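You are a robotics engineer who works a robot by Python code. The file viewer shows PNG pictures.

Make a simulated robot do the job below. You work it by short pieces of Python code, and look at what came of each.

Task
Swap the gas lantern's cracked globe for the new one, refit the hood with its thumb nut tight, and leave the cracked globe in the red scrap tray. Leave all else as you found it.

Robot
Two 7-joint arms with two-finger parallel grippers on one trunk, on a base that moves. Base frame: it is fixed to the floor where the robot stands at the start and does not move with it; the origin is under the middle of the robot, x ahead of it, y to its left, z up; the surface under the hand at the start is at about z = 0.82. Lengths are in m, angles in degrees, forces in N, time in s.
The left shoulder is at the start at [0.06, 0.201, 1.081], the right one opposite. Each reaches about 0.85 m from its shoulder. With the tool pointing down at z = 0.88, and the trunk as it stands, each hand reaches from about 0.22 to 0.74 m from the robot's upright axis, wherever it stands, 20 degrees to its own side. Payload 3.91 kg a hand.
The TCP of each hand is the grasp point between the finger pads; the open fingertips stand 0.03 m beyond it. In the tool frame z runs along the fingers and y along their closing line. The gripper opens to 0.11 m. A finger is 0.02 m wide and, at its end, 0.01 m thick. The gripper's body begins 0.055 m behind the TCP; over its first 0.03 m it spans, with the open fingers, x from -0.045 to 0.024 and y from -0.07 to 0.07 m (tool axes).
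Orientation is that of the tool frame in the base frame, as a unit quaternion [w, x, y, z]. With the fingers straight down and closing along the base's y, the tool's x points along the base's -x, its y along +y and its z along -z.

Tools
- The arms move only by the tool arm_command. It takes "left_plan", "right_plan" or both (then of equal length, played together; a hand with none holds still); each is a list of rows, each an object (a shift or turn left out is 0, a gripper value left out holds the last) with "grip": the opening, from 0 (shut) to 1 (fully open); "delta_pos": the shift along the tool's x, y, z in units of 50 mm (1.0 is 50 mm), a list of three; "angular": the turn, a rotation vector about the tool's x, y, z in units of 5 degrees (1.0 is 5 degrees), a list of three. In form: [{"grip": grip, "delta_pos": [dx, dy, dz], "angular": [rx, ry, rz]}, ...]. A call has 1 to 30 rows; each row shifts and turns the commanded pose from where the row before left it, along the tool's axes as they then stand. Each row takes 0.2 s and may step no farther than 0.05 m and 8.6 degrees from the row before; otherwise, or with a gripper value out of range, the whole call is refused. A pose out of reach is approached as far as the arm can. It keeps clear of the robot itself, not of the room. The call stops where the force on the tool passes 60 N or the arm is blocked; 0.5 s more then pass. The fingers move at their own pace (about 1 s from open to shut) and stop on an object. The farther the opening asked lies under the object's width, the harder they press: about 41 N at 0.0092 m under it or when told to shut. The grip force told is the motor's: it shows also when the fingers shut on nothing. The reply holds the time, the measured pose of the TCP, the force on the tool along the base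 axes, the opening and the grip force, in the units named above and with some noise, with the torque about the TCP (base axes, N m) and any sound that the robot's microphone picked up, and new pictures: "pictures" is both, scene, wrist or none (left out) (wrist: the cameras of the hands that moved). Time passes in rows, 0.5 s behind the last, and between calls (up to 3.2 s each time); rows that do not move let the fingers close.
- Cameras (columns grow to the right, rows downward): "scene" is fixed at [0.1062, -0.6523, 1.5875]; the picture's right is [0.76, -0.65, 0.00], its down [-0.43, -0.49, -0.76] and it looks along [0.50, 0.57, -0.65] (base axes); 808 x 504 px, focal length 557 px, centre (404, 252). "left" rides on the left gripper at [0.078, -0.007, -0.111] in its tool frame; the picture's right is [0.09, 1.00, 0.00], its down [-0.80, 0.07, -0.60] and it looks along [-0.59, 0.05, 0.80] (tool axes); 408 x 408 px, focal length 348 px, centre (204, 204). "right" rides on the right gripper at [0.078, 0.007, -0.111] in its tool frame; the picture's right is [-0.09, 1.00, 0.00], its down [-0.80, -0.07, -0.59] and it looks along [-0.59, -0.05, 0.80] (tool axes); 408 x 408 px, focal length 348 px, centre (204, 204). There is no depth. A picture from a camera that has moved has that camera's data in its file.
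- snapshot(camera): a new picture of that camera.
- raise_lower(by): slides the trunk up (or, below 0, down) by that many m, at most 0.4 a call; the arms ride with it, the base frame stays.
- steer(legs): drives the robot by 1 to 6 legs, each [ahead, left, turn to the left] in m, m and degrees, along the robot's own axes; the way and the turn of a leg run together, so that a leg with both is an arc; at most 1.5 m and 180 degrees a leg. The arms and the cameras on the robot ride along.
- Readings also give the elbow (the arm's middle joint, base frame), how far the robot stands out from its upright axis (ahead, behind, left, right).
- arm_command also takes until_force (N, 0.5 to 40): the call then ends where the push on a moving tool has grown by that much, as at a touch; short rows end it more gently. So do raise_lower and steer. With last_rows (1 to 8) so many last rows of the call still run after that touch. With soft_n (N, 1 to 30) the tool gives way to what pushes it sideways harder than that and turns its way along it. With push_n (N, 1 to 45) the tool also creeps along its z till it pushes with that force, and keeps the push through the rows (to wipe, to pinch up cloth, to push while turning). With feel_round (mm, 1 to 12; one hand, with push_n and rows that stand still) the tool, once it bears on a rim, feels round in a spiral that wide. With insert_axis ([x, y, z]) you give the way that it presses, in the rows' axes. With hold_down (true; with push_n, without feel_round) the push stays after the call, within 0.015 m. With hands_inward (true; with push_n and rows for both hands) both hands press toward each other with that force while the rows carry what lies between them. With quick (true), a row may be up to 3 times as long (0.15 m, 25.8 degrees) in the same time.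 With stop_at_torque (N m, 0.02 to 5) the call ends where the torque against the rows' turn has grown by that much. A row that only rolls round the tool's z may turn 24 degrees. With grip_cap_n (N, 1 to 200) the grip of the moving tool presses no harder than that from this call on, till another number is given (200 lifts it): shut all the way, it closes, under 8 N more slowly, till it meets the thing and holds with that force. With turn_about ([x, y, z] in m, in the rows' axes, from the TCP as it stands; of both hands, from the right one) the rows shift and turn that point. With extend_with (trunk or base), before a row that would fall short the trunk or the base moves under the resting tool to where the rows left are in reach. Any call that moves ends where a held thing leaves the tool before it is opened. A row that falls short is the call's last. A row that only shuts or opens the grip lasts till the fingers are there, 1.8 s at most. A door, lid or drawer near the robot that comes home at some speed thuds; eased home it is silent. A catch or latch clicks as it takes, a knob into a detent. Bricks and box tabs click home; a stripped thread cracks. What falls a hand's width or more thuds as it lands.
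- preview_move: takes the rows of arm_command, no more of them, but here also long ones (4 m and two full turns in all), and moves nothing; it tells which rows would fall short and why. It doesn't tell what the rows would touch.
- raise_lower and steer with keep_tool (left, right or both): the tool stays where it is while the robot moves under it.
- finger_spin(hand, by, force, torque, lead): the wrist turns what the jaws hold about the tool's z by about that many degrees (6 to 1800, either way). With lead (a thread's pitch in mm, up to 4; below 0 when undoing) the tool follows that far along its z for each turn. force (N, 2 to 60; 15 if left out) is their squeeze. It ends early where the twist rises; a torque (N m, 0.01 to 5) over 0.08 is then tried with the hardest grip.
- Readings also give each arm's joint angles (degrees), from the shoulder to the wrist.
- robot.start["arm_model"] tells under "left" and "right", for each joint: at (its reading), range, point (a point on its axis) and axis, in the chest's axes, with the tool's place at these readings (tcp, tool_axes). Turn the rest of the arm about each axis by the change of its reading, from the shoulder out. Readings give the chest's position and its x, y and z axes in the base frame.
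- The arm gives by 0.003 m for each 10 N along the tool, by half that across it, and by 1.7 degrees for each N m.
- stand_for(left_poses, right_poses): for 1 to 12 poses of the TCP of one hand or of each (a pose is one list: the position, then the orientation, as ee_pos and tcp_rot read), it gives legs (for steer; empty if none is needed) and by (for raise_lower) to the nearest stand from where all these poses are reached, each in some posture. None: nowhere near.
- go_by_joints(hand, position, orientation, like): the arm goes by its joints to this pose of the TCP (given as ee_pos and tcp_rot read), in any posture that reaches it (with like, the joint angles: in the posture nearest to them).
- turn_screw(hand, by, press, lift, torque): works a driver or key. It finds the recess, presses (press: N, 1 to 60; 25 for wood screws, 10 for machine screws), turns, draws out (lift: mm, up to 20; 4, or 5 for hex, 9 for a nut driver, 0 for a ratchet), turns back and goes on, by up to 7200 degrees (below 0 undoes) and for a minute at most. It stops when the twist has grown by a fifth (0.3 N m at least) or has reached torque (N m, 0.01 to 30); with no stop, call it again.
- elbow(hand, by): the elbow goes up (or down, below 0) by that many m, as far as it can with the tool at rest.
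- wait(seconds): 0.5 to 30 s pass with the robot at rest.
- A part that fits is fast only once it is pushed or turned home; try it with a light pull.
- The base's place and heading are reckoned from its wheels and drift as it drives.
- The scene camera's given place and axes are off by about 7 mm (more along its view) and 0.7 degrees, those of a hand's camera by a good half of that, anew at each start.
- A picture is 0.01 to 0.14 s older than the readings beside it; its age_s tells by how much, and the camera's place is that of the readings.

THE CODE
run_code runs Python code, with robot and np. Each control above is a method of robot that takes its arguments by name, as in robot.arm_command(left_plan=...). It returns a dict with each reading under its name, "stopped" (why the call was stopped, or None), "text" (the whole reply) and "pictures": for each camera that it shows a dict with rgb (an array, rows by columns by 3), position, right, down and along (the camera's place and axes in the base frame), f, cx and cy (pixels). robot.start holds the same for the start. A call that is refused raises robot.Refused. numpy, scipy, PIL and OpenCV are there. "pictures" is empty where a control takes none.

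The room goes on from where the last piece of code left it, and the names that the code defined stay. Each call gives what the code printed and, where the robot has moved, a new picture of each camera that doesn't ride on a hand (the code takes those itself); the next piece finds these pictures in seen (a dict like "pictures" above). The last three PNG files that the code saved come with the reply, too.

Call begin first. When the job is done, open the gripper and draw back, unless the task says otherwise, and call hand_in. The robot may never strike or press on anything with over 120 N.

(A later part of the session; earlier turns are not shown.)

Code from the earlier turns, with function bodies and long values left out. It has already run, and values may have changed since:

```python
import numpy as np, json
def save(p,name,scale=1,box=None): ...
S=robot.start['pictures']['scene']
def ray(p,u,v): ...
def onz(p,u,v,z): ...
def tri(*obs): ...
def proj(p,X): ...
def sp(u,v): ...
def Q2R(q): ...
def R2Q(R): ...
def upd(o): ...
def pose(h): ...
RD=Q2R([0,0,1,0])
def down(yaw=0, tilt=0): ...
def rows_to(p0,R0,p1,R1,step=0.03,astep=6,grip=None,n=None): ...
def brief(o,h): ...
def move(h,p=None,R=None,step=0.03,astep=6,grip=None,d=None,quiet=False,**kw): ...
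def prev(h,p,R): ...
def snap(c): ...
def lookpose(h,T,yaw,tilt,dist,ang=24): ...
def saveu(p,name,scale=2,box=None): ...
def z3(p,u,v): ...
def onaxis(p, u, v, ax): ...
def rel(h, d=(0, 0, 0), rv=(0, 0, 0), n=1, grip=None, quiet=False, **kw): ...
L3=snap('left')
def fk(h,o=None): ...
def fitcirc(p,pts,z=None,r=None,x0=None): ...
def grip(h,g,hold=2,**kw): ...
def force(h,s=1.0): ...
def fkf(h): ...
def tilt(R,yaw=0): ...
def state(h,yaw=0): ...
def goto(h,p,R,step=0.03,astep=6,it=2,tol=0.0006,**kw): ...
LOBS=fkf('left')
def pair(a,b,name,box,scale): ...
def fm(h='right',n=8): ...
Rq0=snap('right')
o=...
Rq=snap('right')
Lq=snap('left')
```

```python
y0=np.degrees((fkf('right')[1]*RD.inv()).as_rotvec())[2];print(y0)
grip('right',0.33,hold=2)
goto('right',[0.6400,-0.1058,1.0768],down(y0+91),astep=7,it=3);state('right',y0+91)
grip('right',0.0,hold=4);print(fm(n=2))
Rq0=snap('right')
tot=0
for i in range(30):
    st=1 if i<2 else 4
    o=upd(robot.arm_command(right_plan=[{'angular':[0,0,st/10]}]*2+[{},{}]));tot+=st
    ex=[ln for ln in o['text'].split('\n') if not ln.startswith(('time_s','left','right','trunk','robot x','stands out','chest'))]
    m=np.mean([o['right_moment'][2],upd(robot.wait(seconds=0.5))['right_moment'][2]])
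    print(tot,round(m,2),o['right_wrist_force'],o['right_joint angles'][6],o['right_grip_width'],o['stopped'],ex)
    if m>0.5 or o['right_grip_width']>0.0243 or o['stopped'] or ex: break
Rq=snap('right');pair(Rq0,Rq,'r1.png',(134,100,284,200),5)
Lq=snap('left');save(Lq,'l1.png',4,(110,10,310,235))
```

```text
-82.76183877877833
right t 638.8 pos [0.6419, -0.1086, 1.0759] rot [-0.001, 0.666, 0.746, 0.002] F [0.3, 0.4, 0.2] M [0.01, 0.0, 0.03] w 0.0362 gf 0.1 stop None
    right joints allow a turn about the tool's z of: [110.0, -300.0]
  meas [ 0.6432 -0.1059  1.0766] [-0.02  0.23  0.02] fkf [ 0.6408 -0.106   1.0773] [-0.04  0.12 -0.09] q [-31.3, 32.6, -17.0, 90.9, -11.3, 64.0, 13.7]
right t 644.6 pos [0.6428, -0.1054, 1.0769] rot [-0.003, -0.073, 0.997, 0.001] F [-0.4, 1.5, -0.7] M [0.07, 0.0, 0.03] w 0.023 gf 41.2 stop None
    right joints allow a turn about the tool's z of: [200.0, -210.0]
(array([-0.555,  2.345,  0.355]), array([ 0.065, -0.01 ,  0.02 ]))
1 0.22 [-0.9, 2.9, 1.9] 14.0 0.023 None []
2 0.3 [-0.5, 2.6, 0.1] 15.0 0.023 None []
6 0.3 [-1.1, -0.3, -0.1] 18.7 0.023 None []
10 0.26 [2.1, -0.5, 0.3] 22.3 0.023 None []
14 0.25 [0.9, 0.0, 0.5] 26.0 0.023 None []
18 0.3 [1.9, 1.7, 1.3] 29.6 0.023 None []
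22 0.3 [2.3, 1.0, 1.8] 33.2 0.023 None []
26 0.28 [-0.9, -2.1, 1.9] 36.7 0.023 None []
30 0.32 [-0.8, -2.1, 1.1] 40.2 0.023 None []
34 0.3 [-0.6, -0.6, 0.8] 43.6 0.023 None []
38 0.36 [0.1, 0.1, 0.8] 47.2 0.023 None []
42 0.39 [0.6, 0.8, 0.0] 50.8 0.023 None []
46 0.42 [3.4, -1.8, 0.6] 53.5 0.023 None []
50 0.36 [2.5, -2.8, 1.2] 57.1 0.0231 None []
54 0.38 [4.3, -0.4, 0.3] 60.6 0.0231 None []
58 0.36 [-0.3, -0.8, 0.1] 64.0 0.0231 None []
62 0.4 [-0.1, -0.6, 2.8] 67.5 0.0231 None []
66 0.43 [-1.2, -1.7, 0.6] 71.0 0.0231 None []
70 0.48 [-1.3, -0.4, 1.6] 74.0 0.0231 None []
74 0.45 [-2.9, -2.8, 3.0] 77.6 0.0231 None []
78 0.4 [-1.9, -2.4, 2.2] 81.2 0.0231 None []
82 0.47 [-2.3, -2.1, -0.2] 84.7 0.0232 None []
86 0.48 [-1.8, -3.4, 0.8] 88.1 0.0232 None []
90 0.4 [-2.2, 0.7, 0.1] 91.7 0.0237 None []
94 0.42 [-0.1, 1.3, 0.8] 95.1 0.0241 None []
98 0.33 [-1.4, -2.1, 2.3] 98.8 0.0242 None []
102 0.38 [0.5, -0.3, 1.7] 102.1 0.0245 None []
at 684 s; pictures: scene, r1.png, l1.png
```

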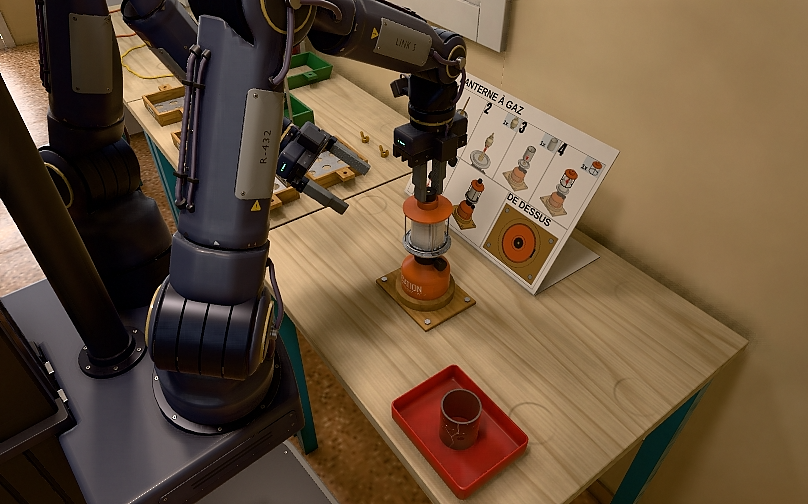

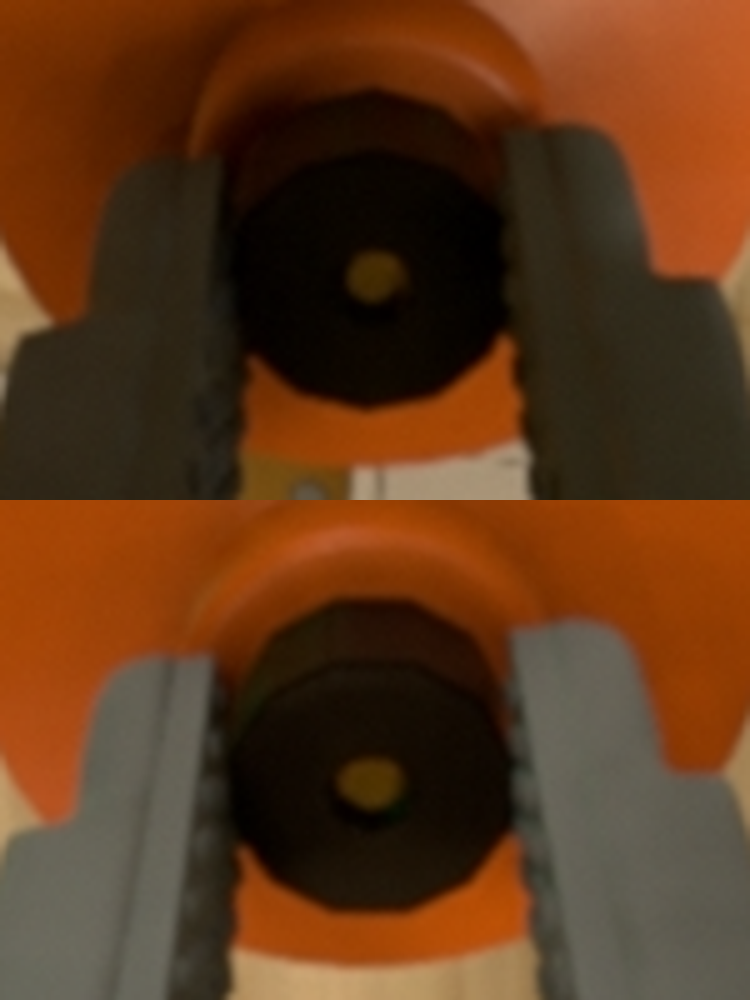

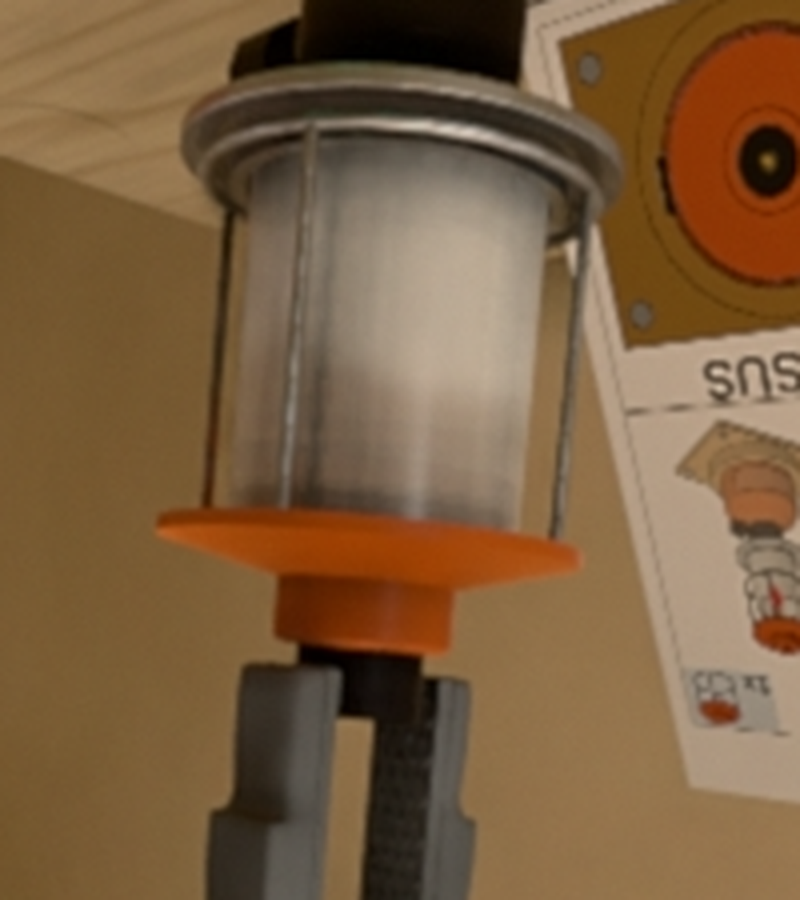

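```python
y0=np.degrees((fkf('right')[1]*RD.inv()).as_rotvec())[2];print(y0)
grip('right',0.33,hold=2)
goto('right',[0.6402,-0.1058,1.0765],down(y0+15+90),astep=7,it=3);state('right',y0+105)
Rq0=snap('right')
o=upd(robot.finger_spin(hand='right',by=40,force=45,torque=0.55)); brief(o,'right');state('right')
Rq=snap('right');pair(Rq0,Rq,'r1.png',(134,100,284,200),5)
Lq=snap('left');save(Lq,'l1.png',4,(110,10,310,235))
```

```text
-93.40880569321126
right t 685.1 pos [0.6413, -0.107, 1.0768] rot [-0.002, 0.732, 0.681, -0.002] F [-1.1, -0.2, 0.9] M [-0.02, -0.01, 0.0] w 0.0366 gf 0.1 stop None
    right joints allow a turn about the tool's z of: [100.0, -310.0]
  meas [ 0.6425 -0.1057  1.0757] [0.   0.   0.11] fkf [ 0.6407 -0.107   1.0753] [-0.09 -0.06  0.02] q [-30.7, 32.5, -16.3, 91.3, -11.9, 63.5, 10.6]
right t 700.5 pos [0.6417, -0.1051, 1.0734] rot [-0.004, -0.059, 0.998, 0.0] F [-0.6, -0.1, 0.6] M [-0.05, -0.01, -0.01] w 0.0361 gf 0.2 stop the twist at the wrist rose to the torque asked for
    fingers rolled: 1.0 | strokes: 2 | stopped: the twist at the wrist rose to the torque asked for
  meas [ 0.6417 -0.1051  1.0734] [0.   0.46 6.77] fkf [ 0.6405 -0.1049  1.0757] [0.03 0.46 6.62] q [-31.2, 32.9, -16.9, 90.8, -11.1, 64.1, 15.2]
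at 701 s; pictures: scene, r1.png, l1.png
```

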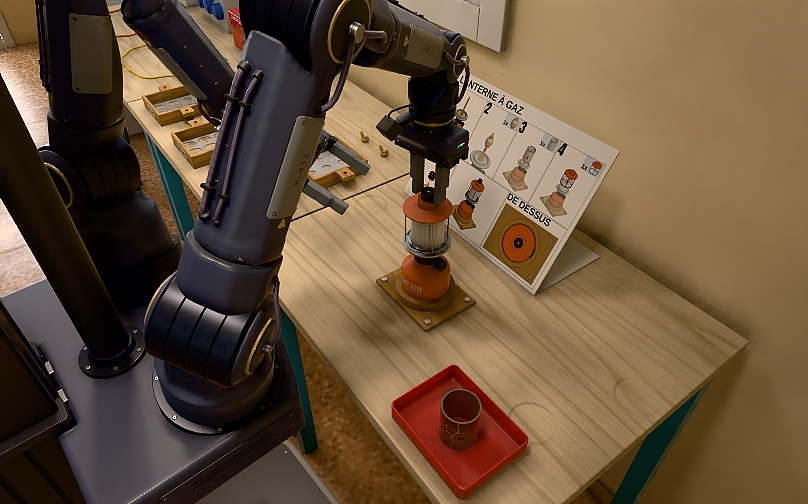

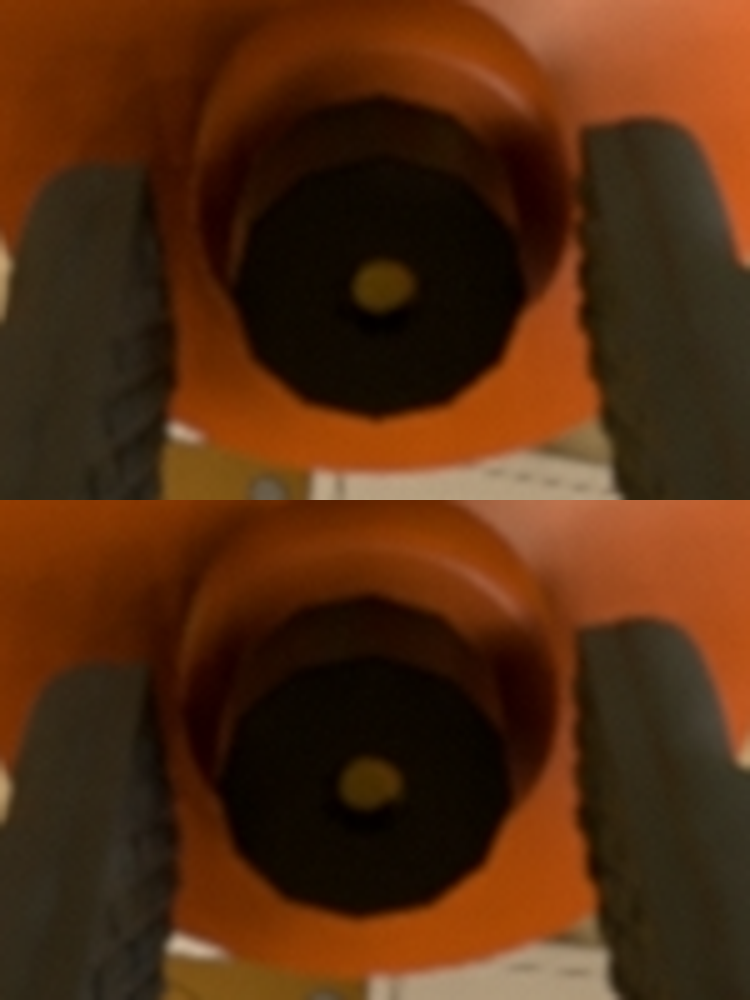

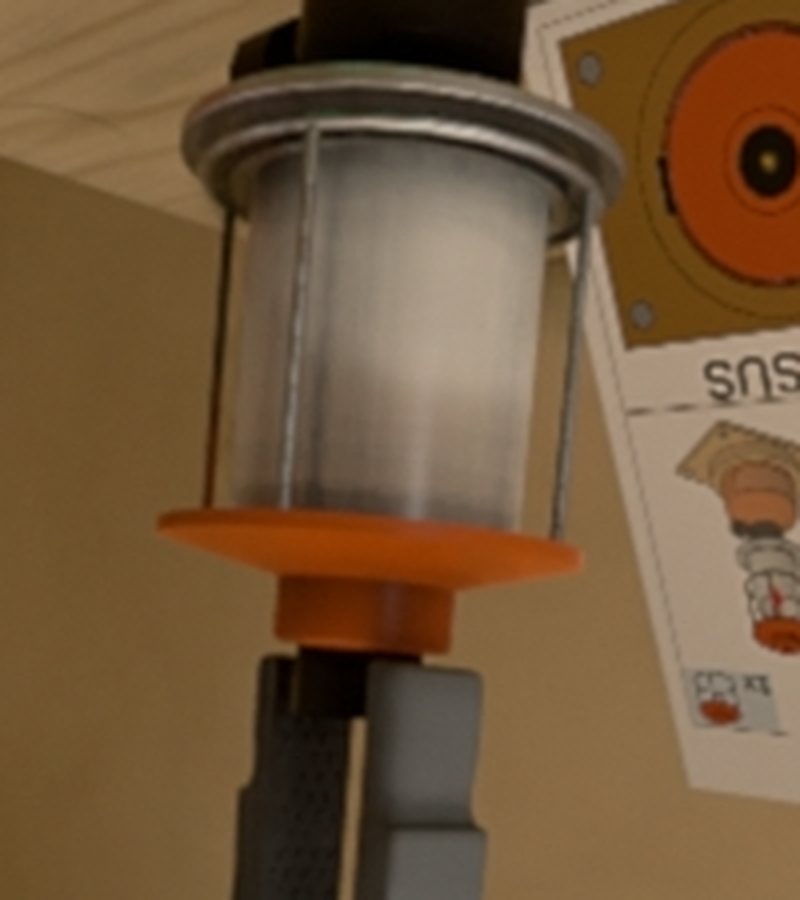

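```python
grip('right',0.6,hold=1)
rel('right',(0,0,0.09),n=8,grip=1.0)
Lf=snap('left');pair(L3,Lf,'l1.png',(130,0,290,200),3)
goto('right',[0.50,-0.25,1.24],down(0),it=1)
goto('left',[0.47,0.20,1.17],LOBS[1],it=1)
goto('left',[0.47,0.20,1.22],down(0),it=1)
o=upd(robot.wait(seconds=2));brief(o,'right');brief(o,'left')
Sf=snap('scene');pair(S,Sf,'s.png',(370,150,630,500),2)
save(Sf,'s2.png',4,(370,170,560,500))
```

```text
right t 701.5 pos [0.6416, -0.1058, 1.0751] rot [-0.005, -0.059, 0.998, 0.0] F [0.3, -0.4, 0.5] M [0.0, -0.02, 0.0] w 0.0661 gf 0.0 stop None
    right joints allow a turn about the tool's z of: [200.0, -210.0]
right t 703.5 pos [0.6416, -0.1076, 1.1652] rot [-0.004, -0.057, 0.998, 0.003] F [-0.3, -0.4, -0.5] M [-0.01, 0.0, -0.03] w 0.1098 gf 0.1 stop None
    right joints allow a turn about the tool's z of: [210.0, -200.0]
right t 714.8 pos [0.5023, -0.2474, 1.2387] rot [-0.001, -0.003, 1.0, 0.0] F [-0.6, 0.6, -0.4] M [0.0, -0.02, -0.03] w 0.1098 gf 0.1 stop None
left t 714.8 pos [0.4707, 0.2003, 1.2204] rot [-0.001, 0.001, 1.0, 0.002] F [0.6, 0.2, 0.3] M [-0.02, 0.03, 0.02] w 0.1098 gf 0.1 stop None
at 715 s; pictures: scene, l1.png, s.png, s2.png
```

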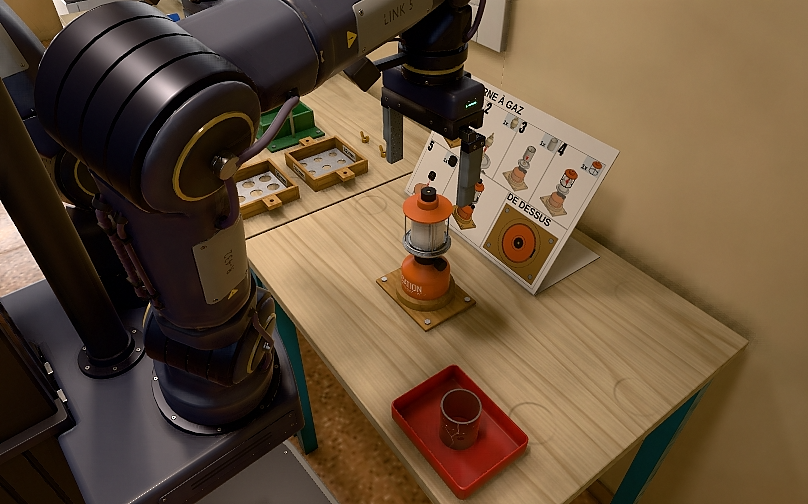

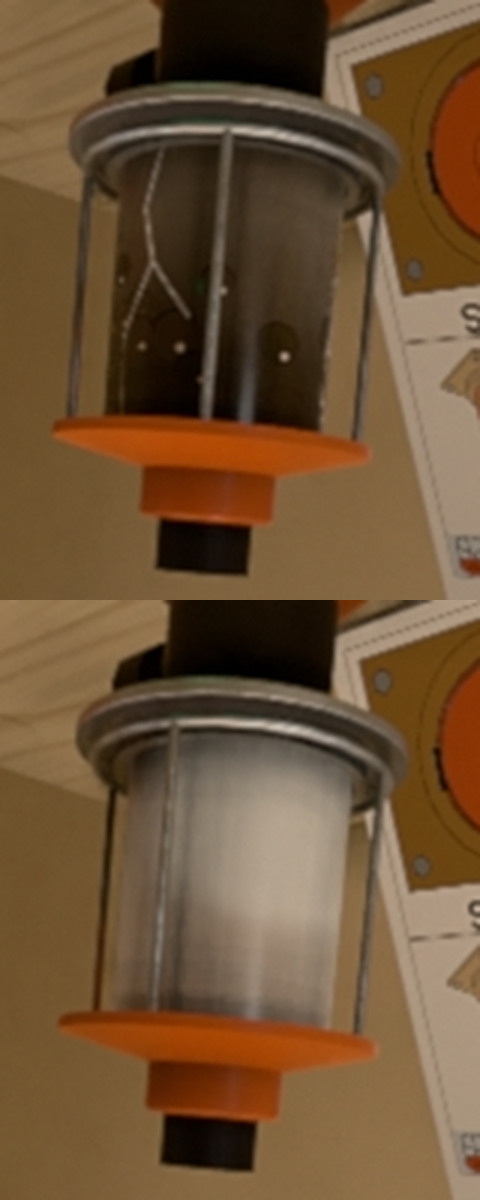

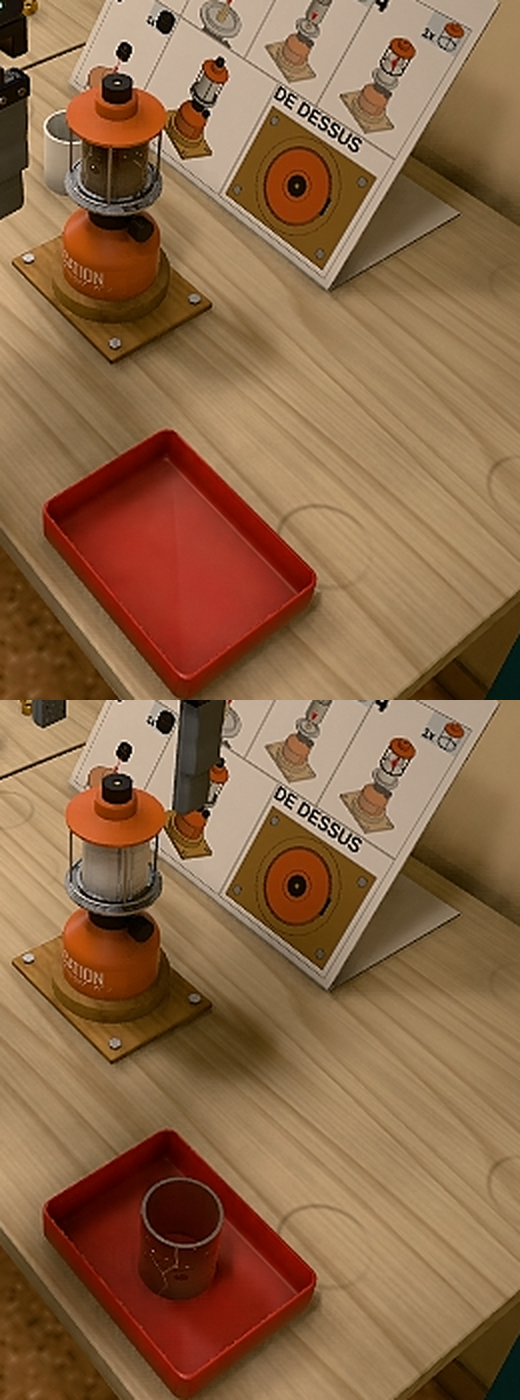

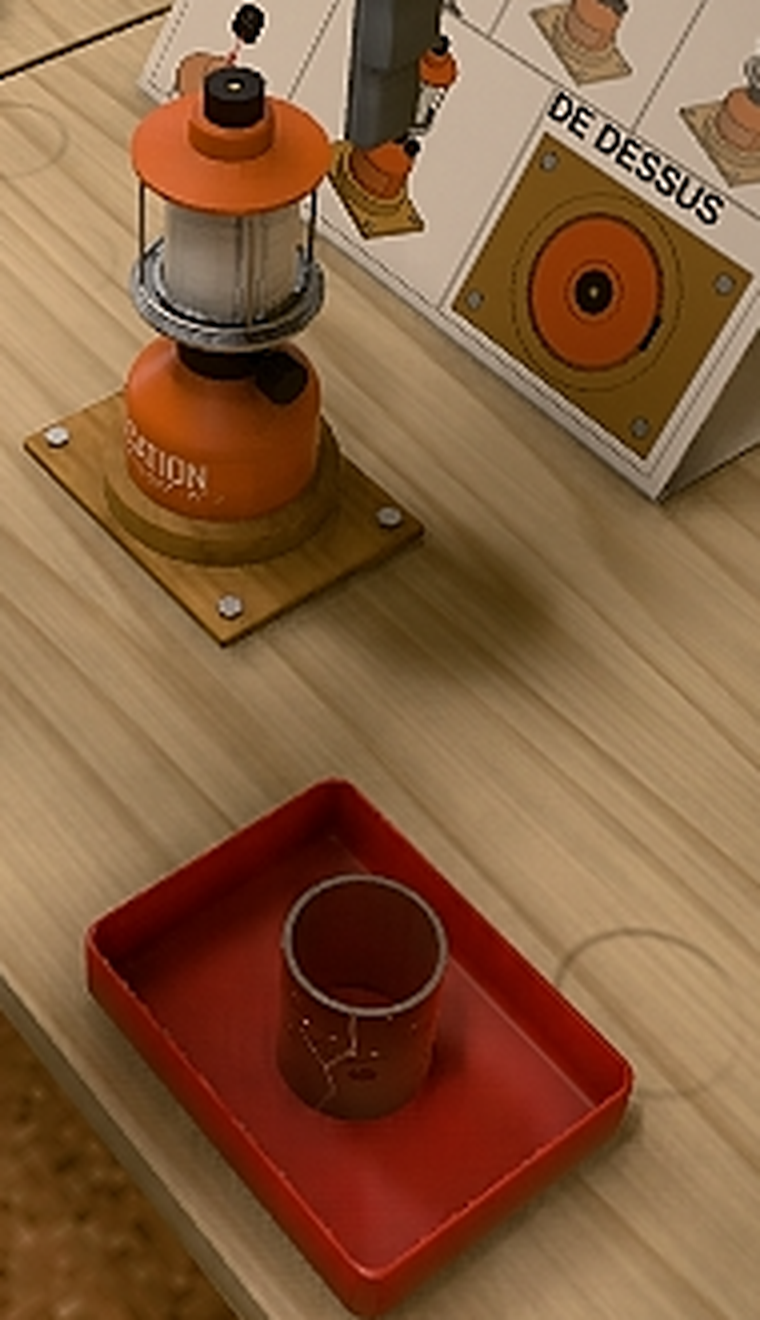

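Request:
hand_in()

```text
Handed in.
```

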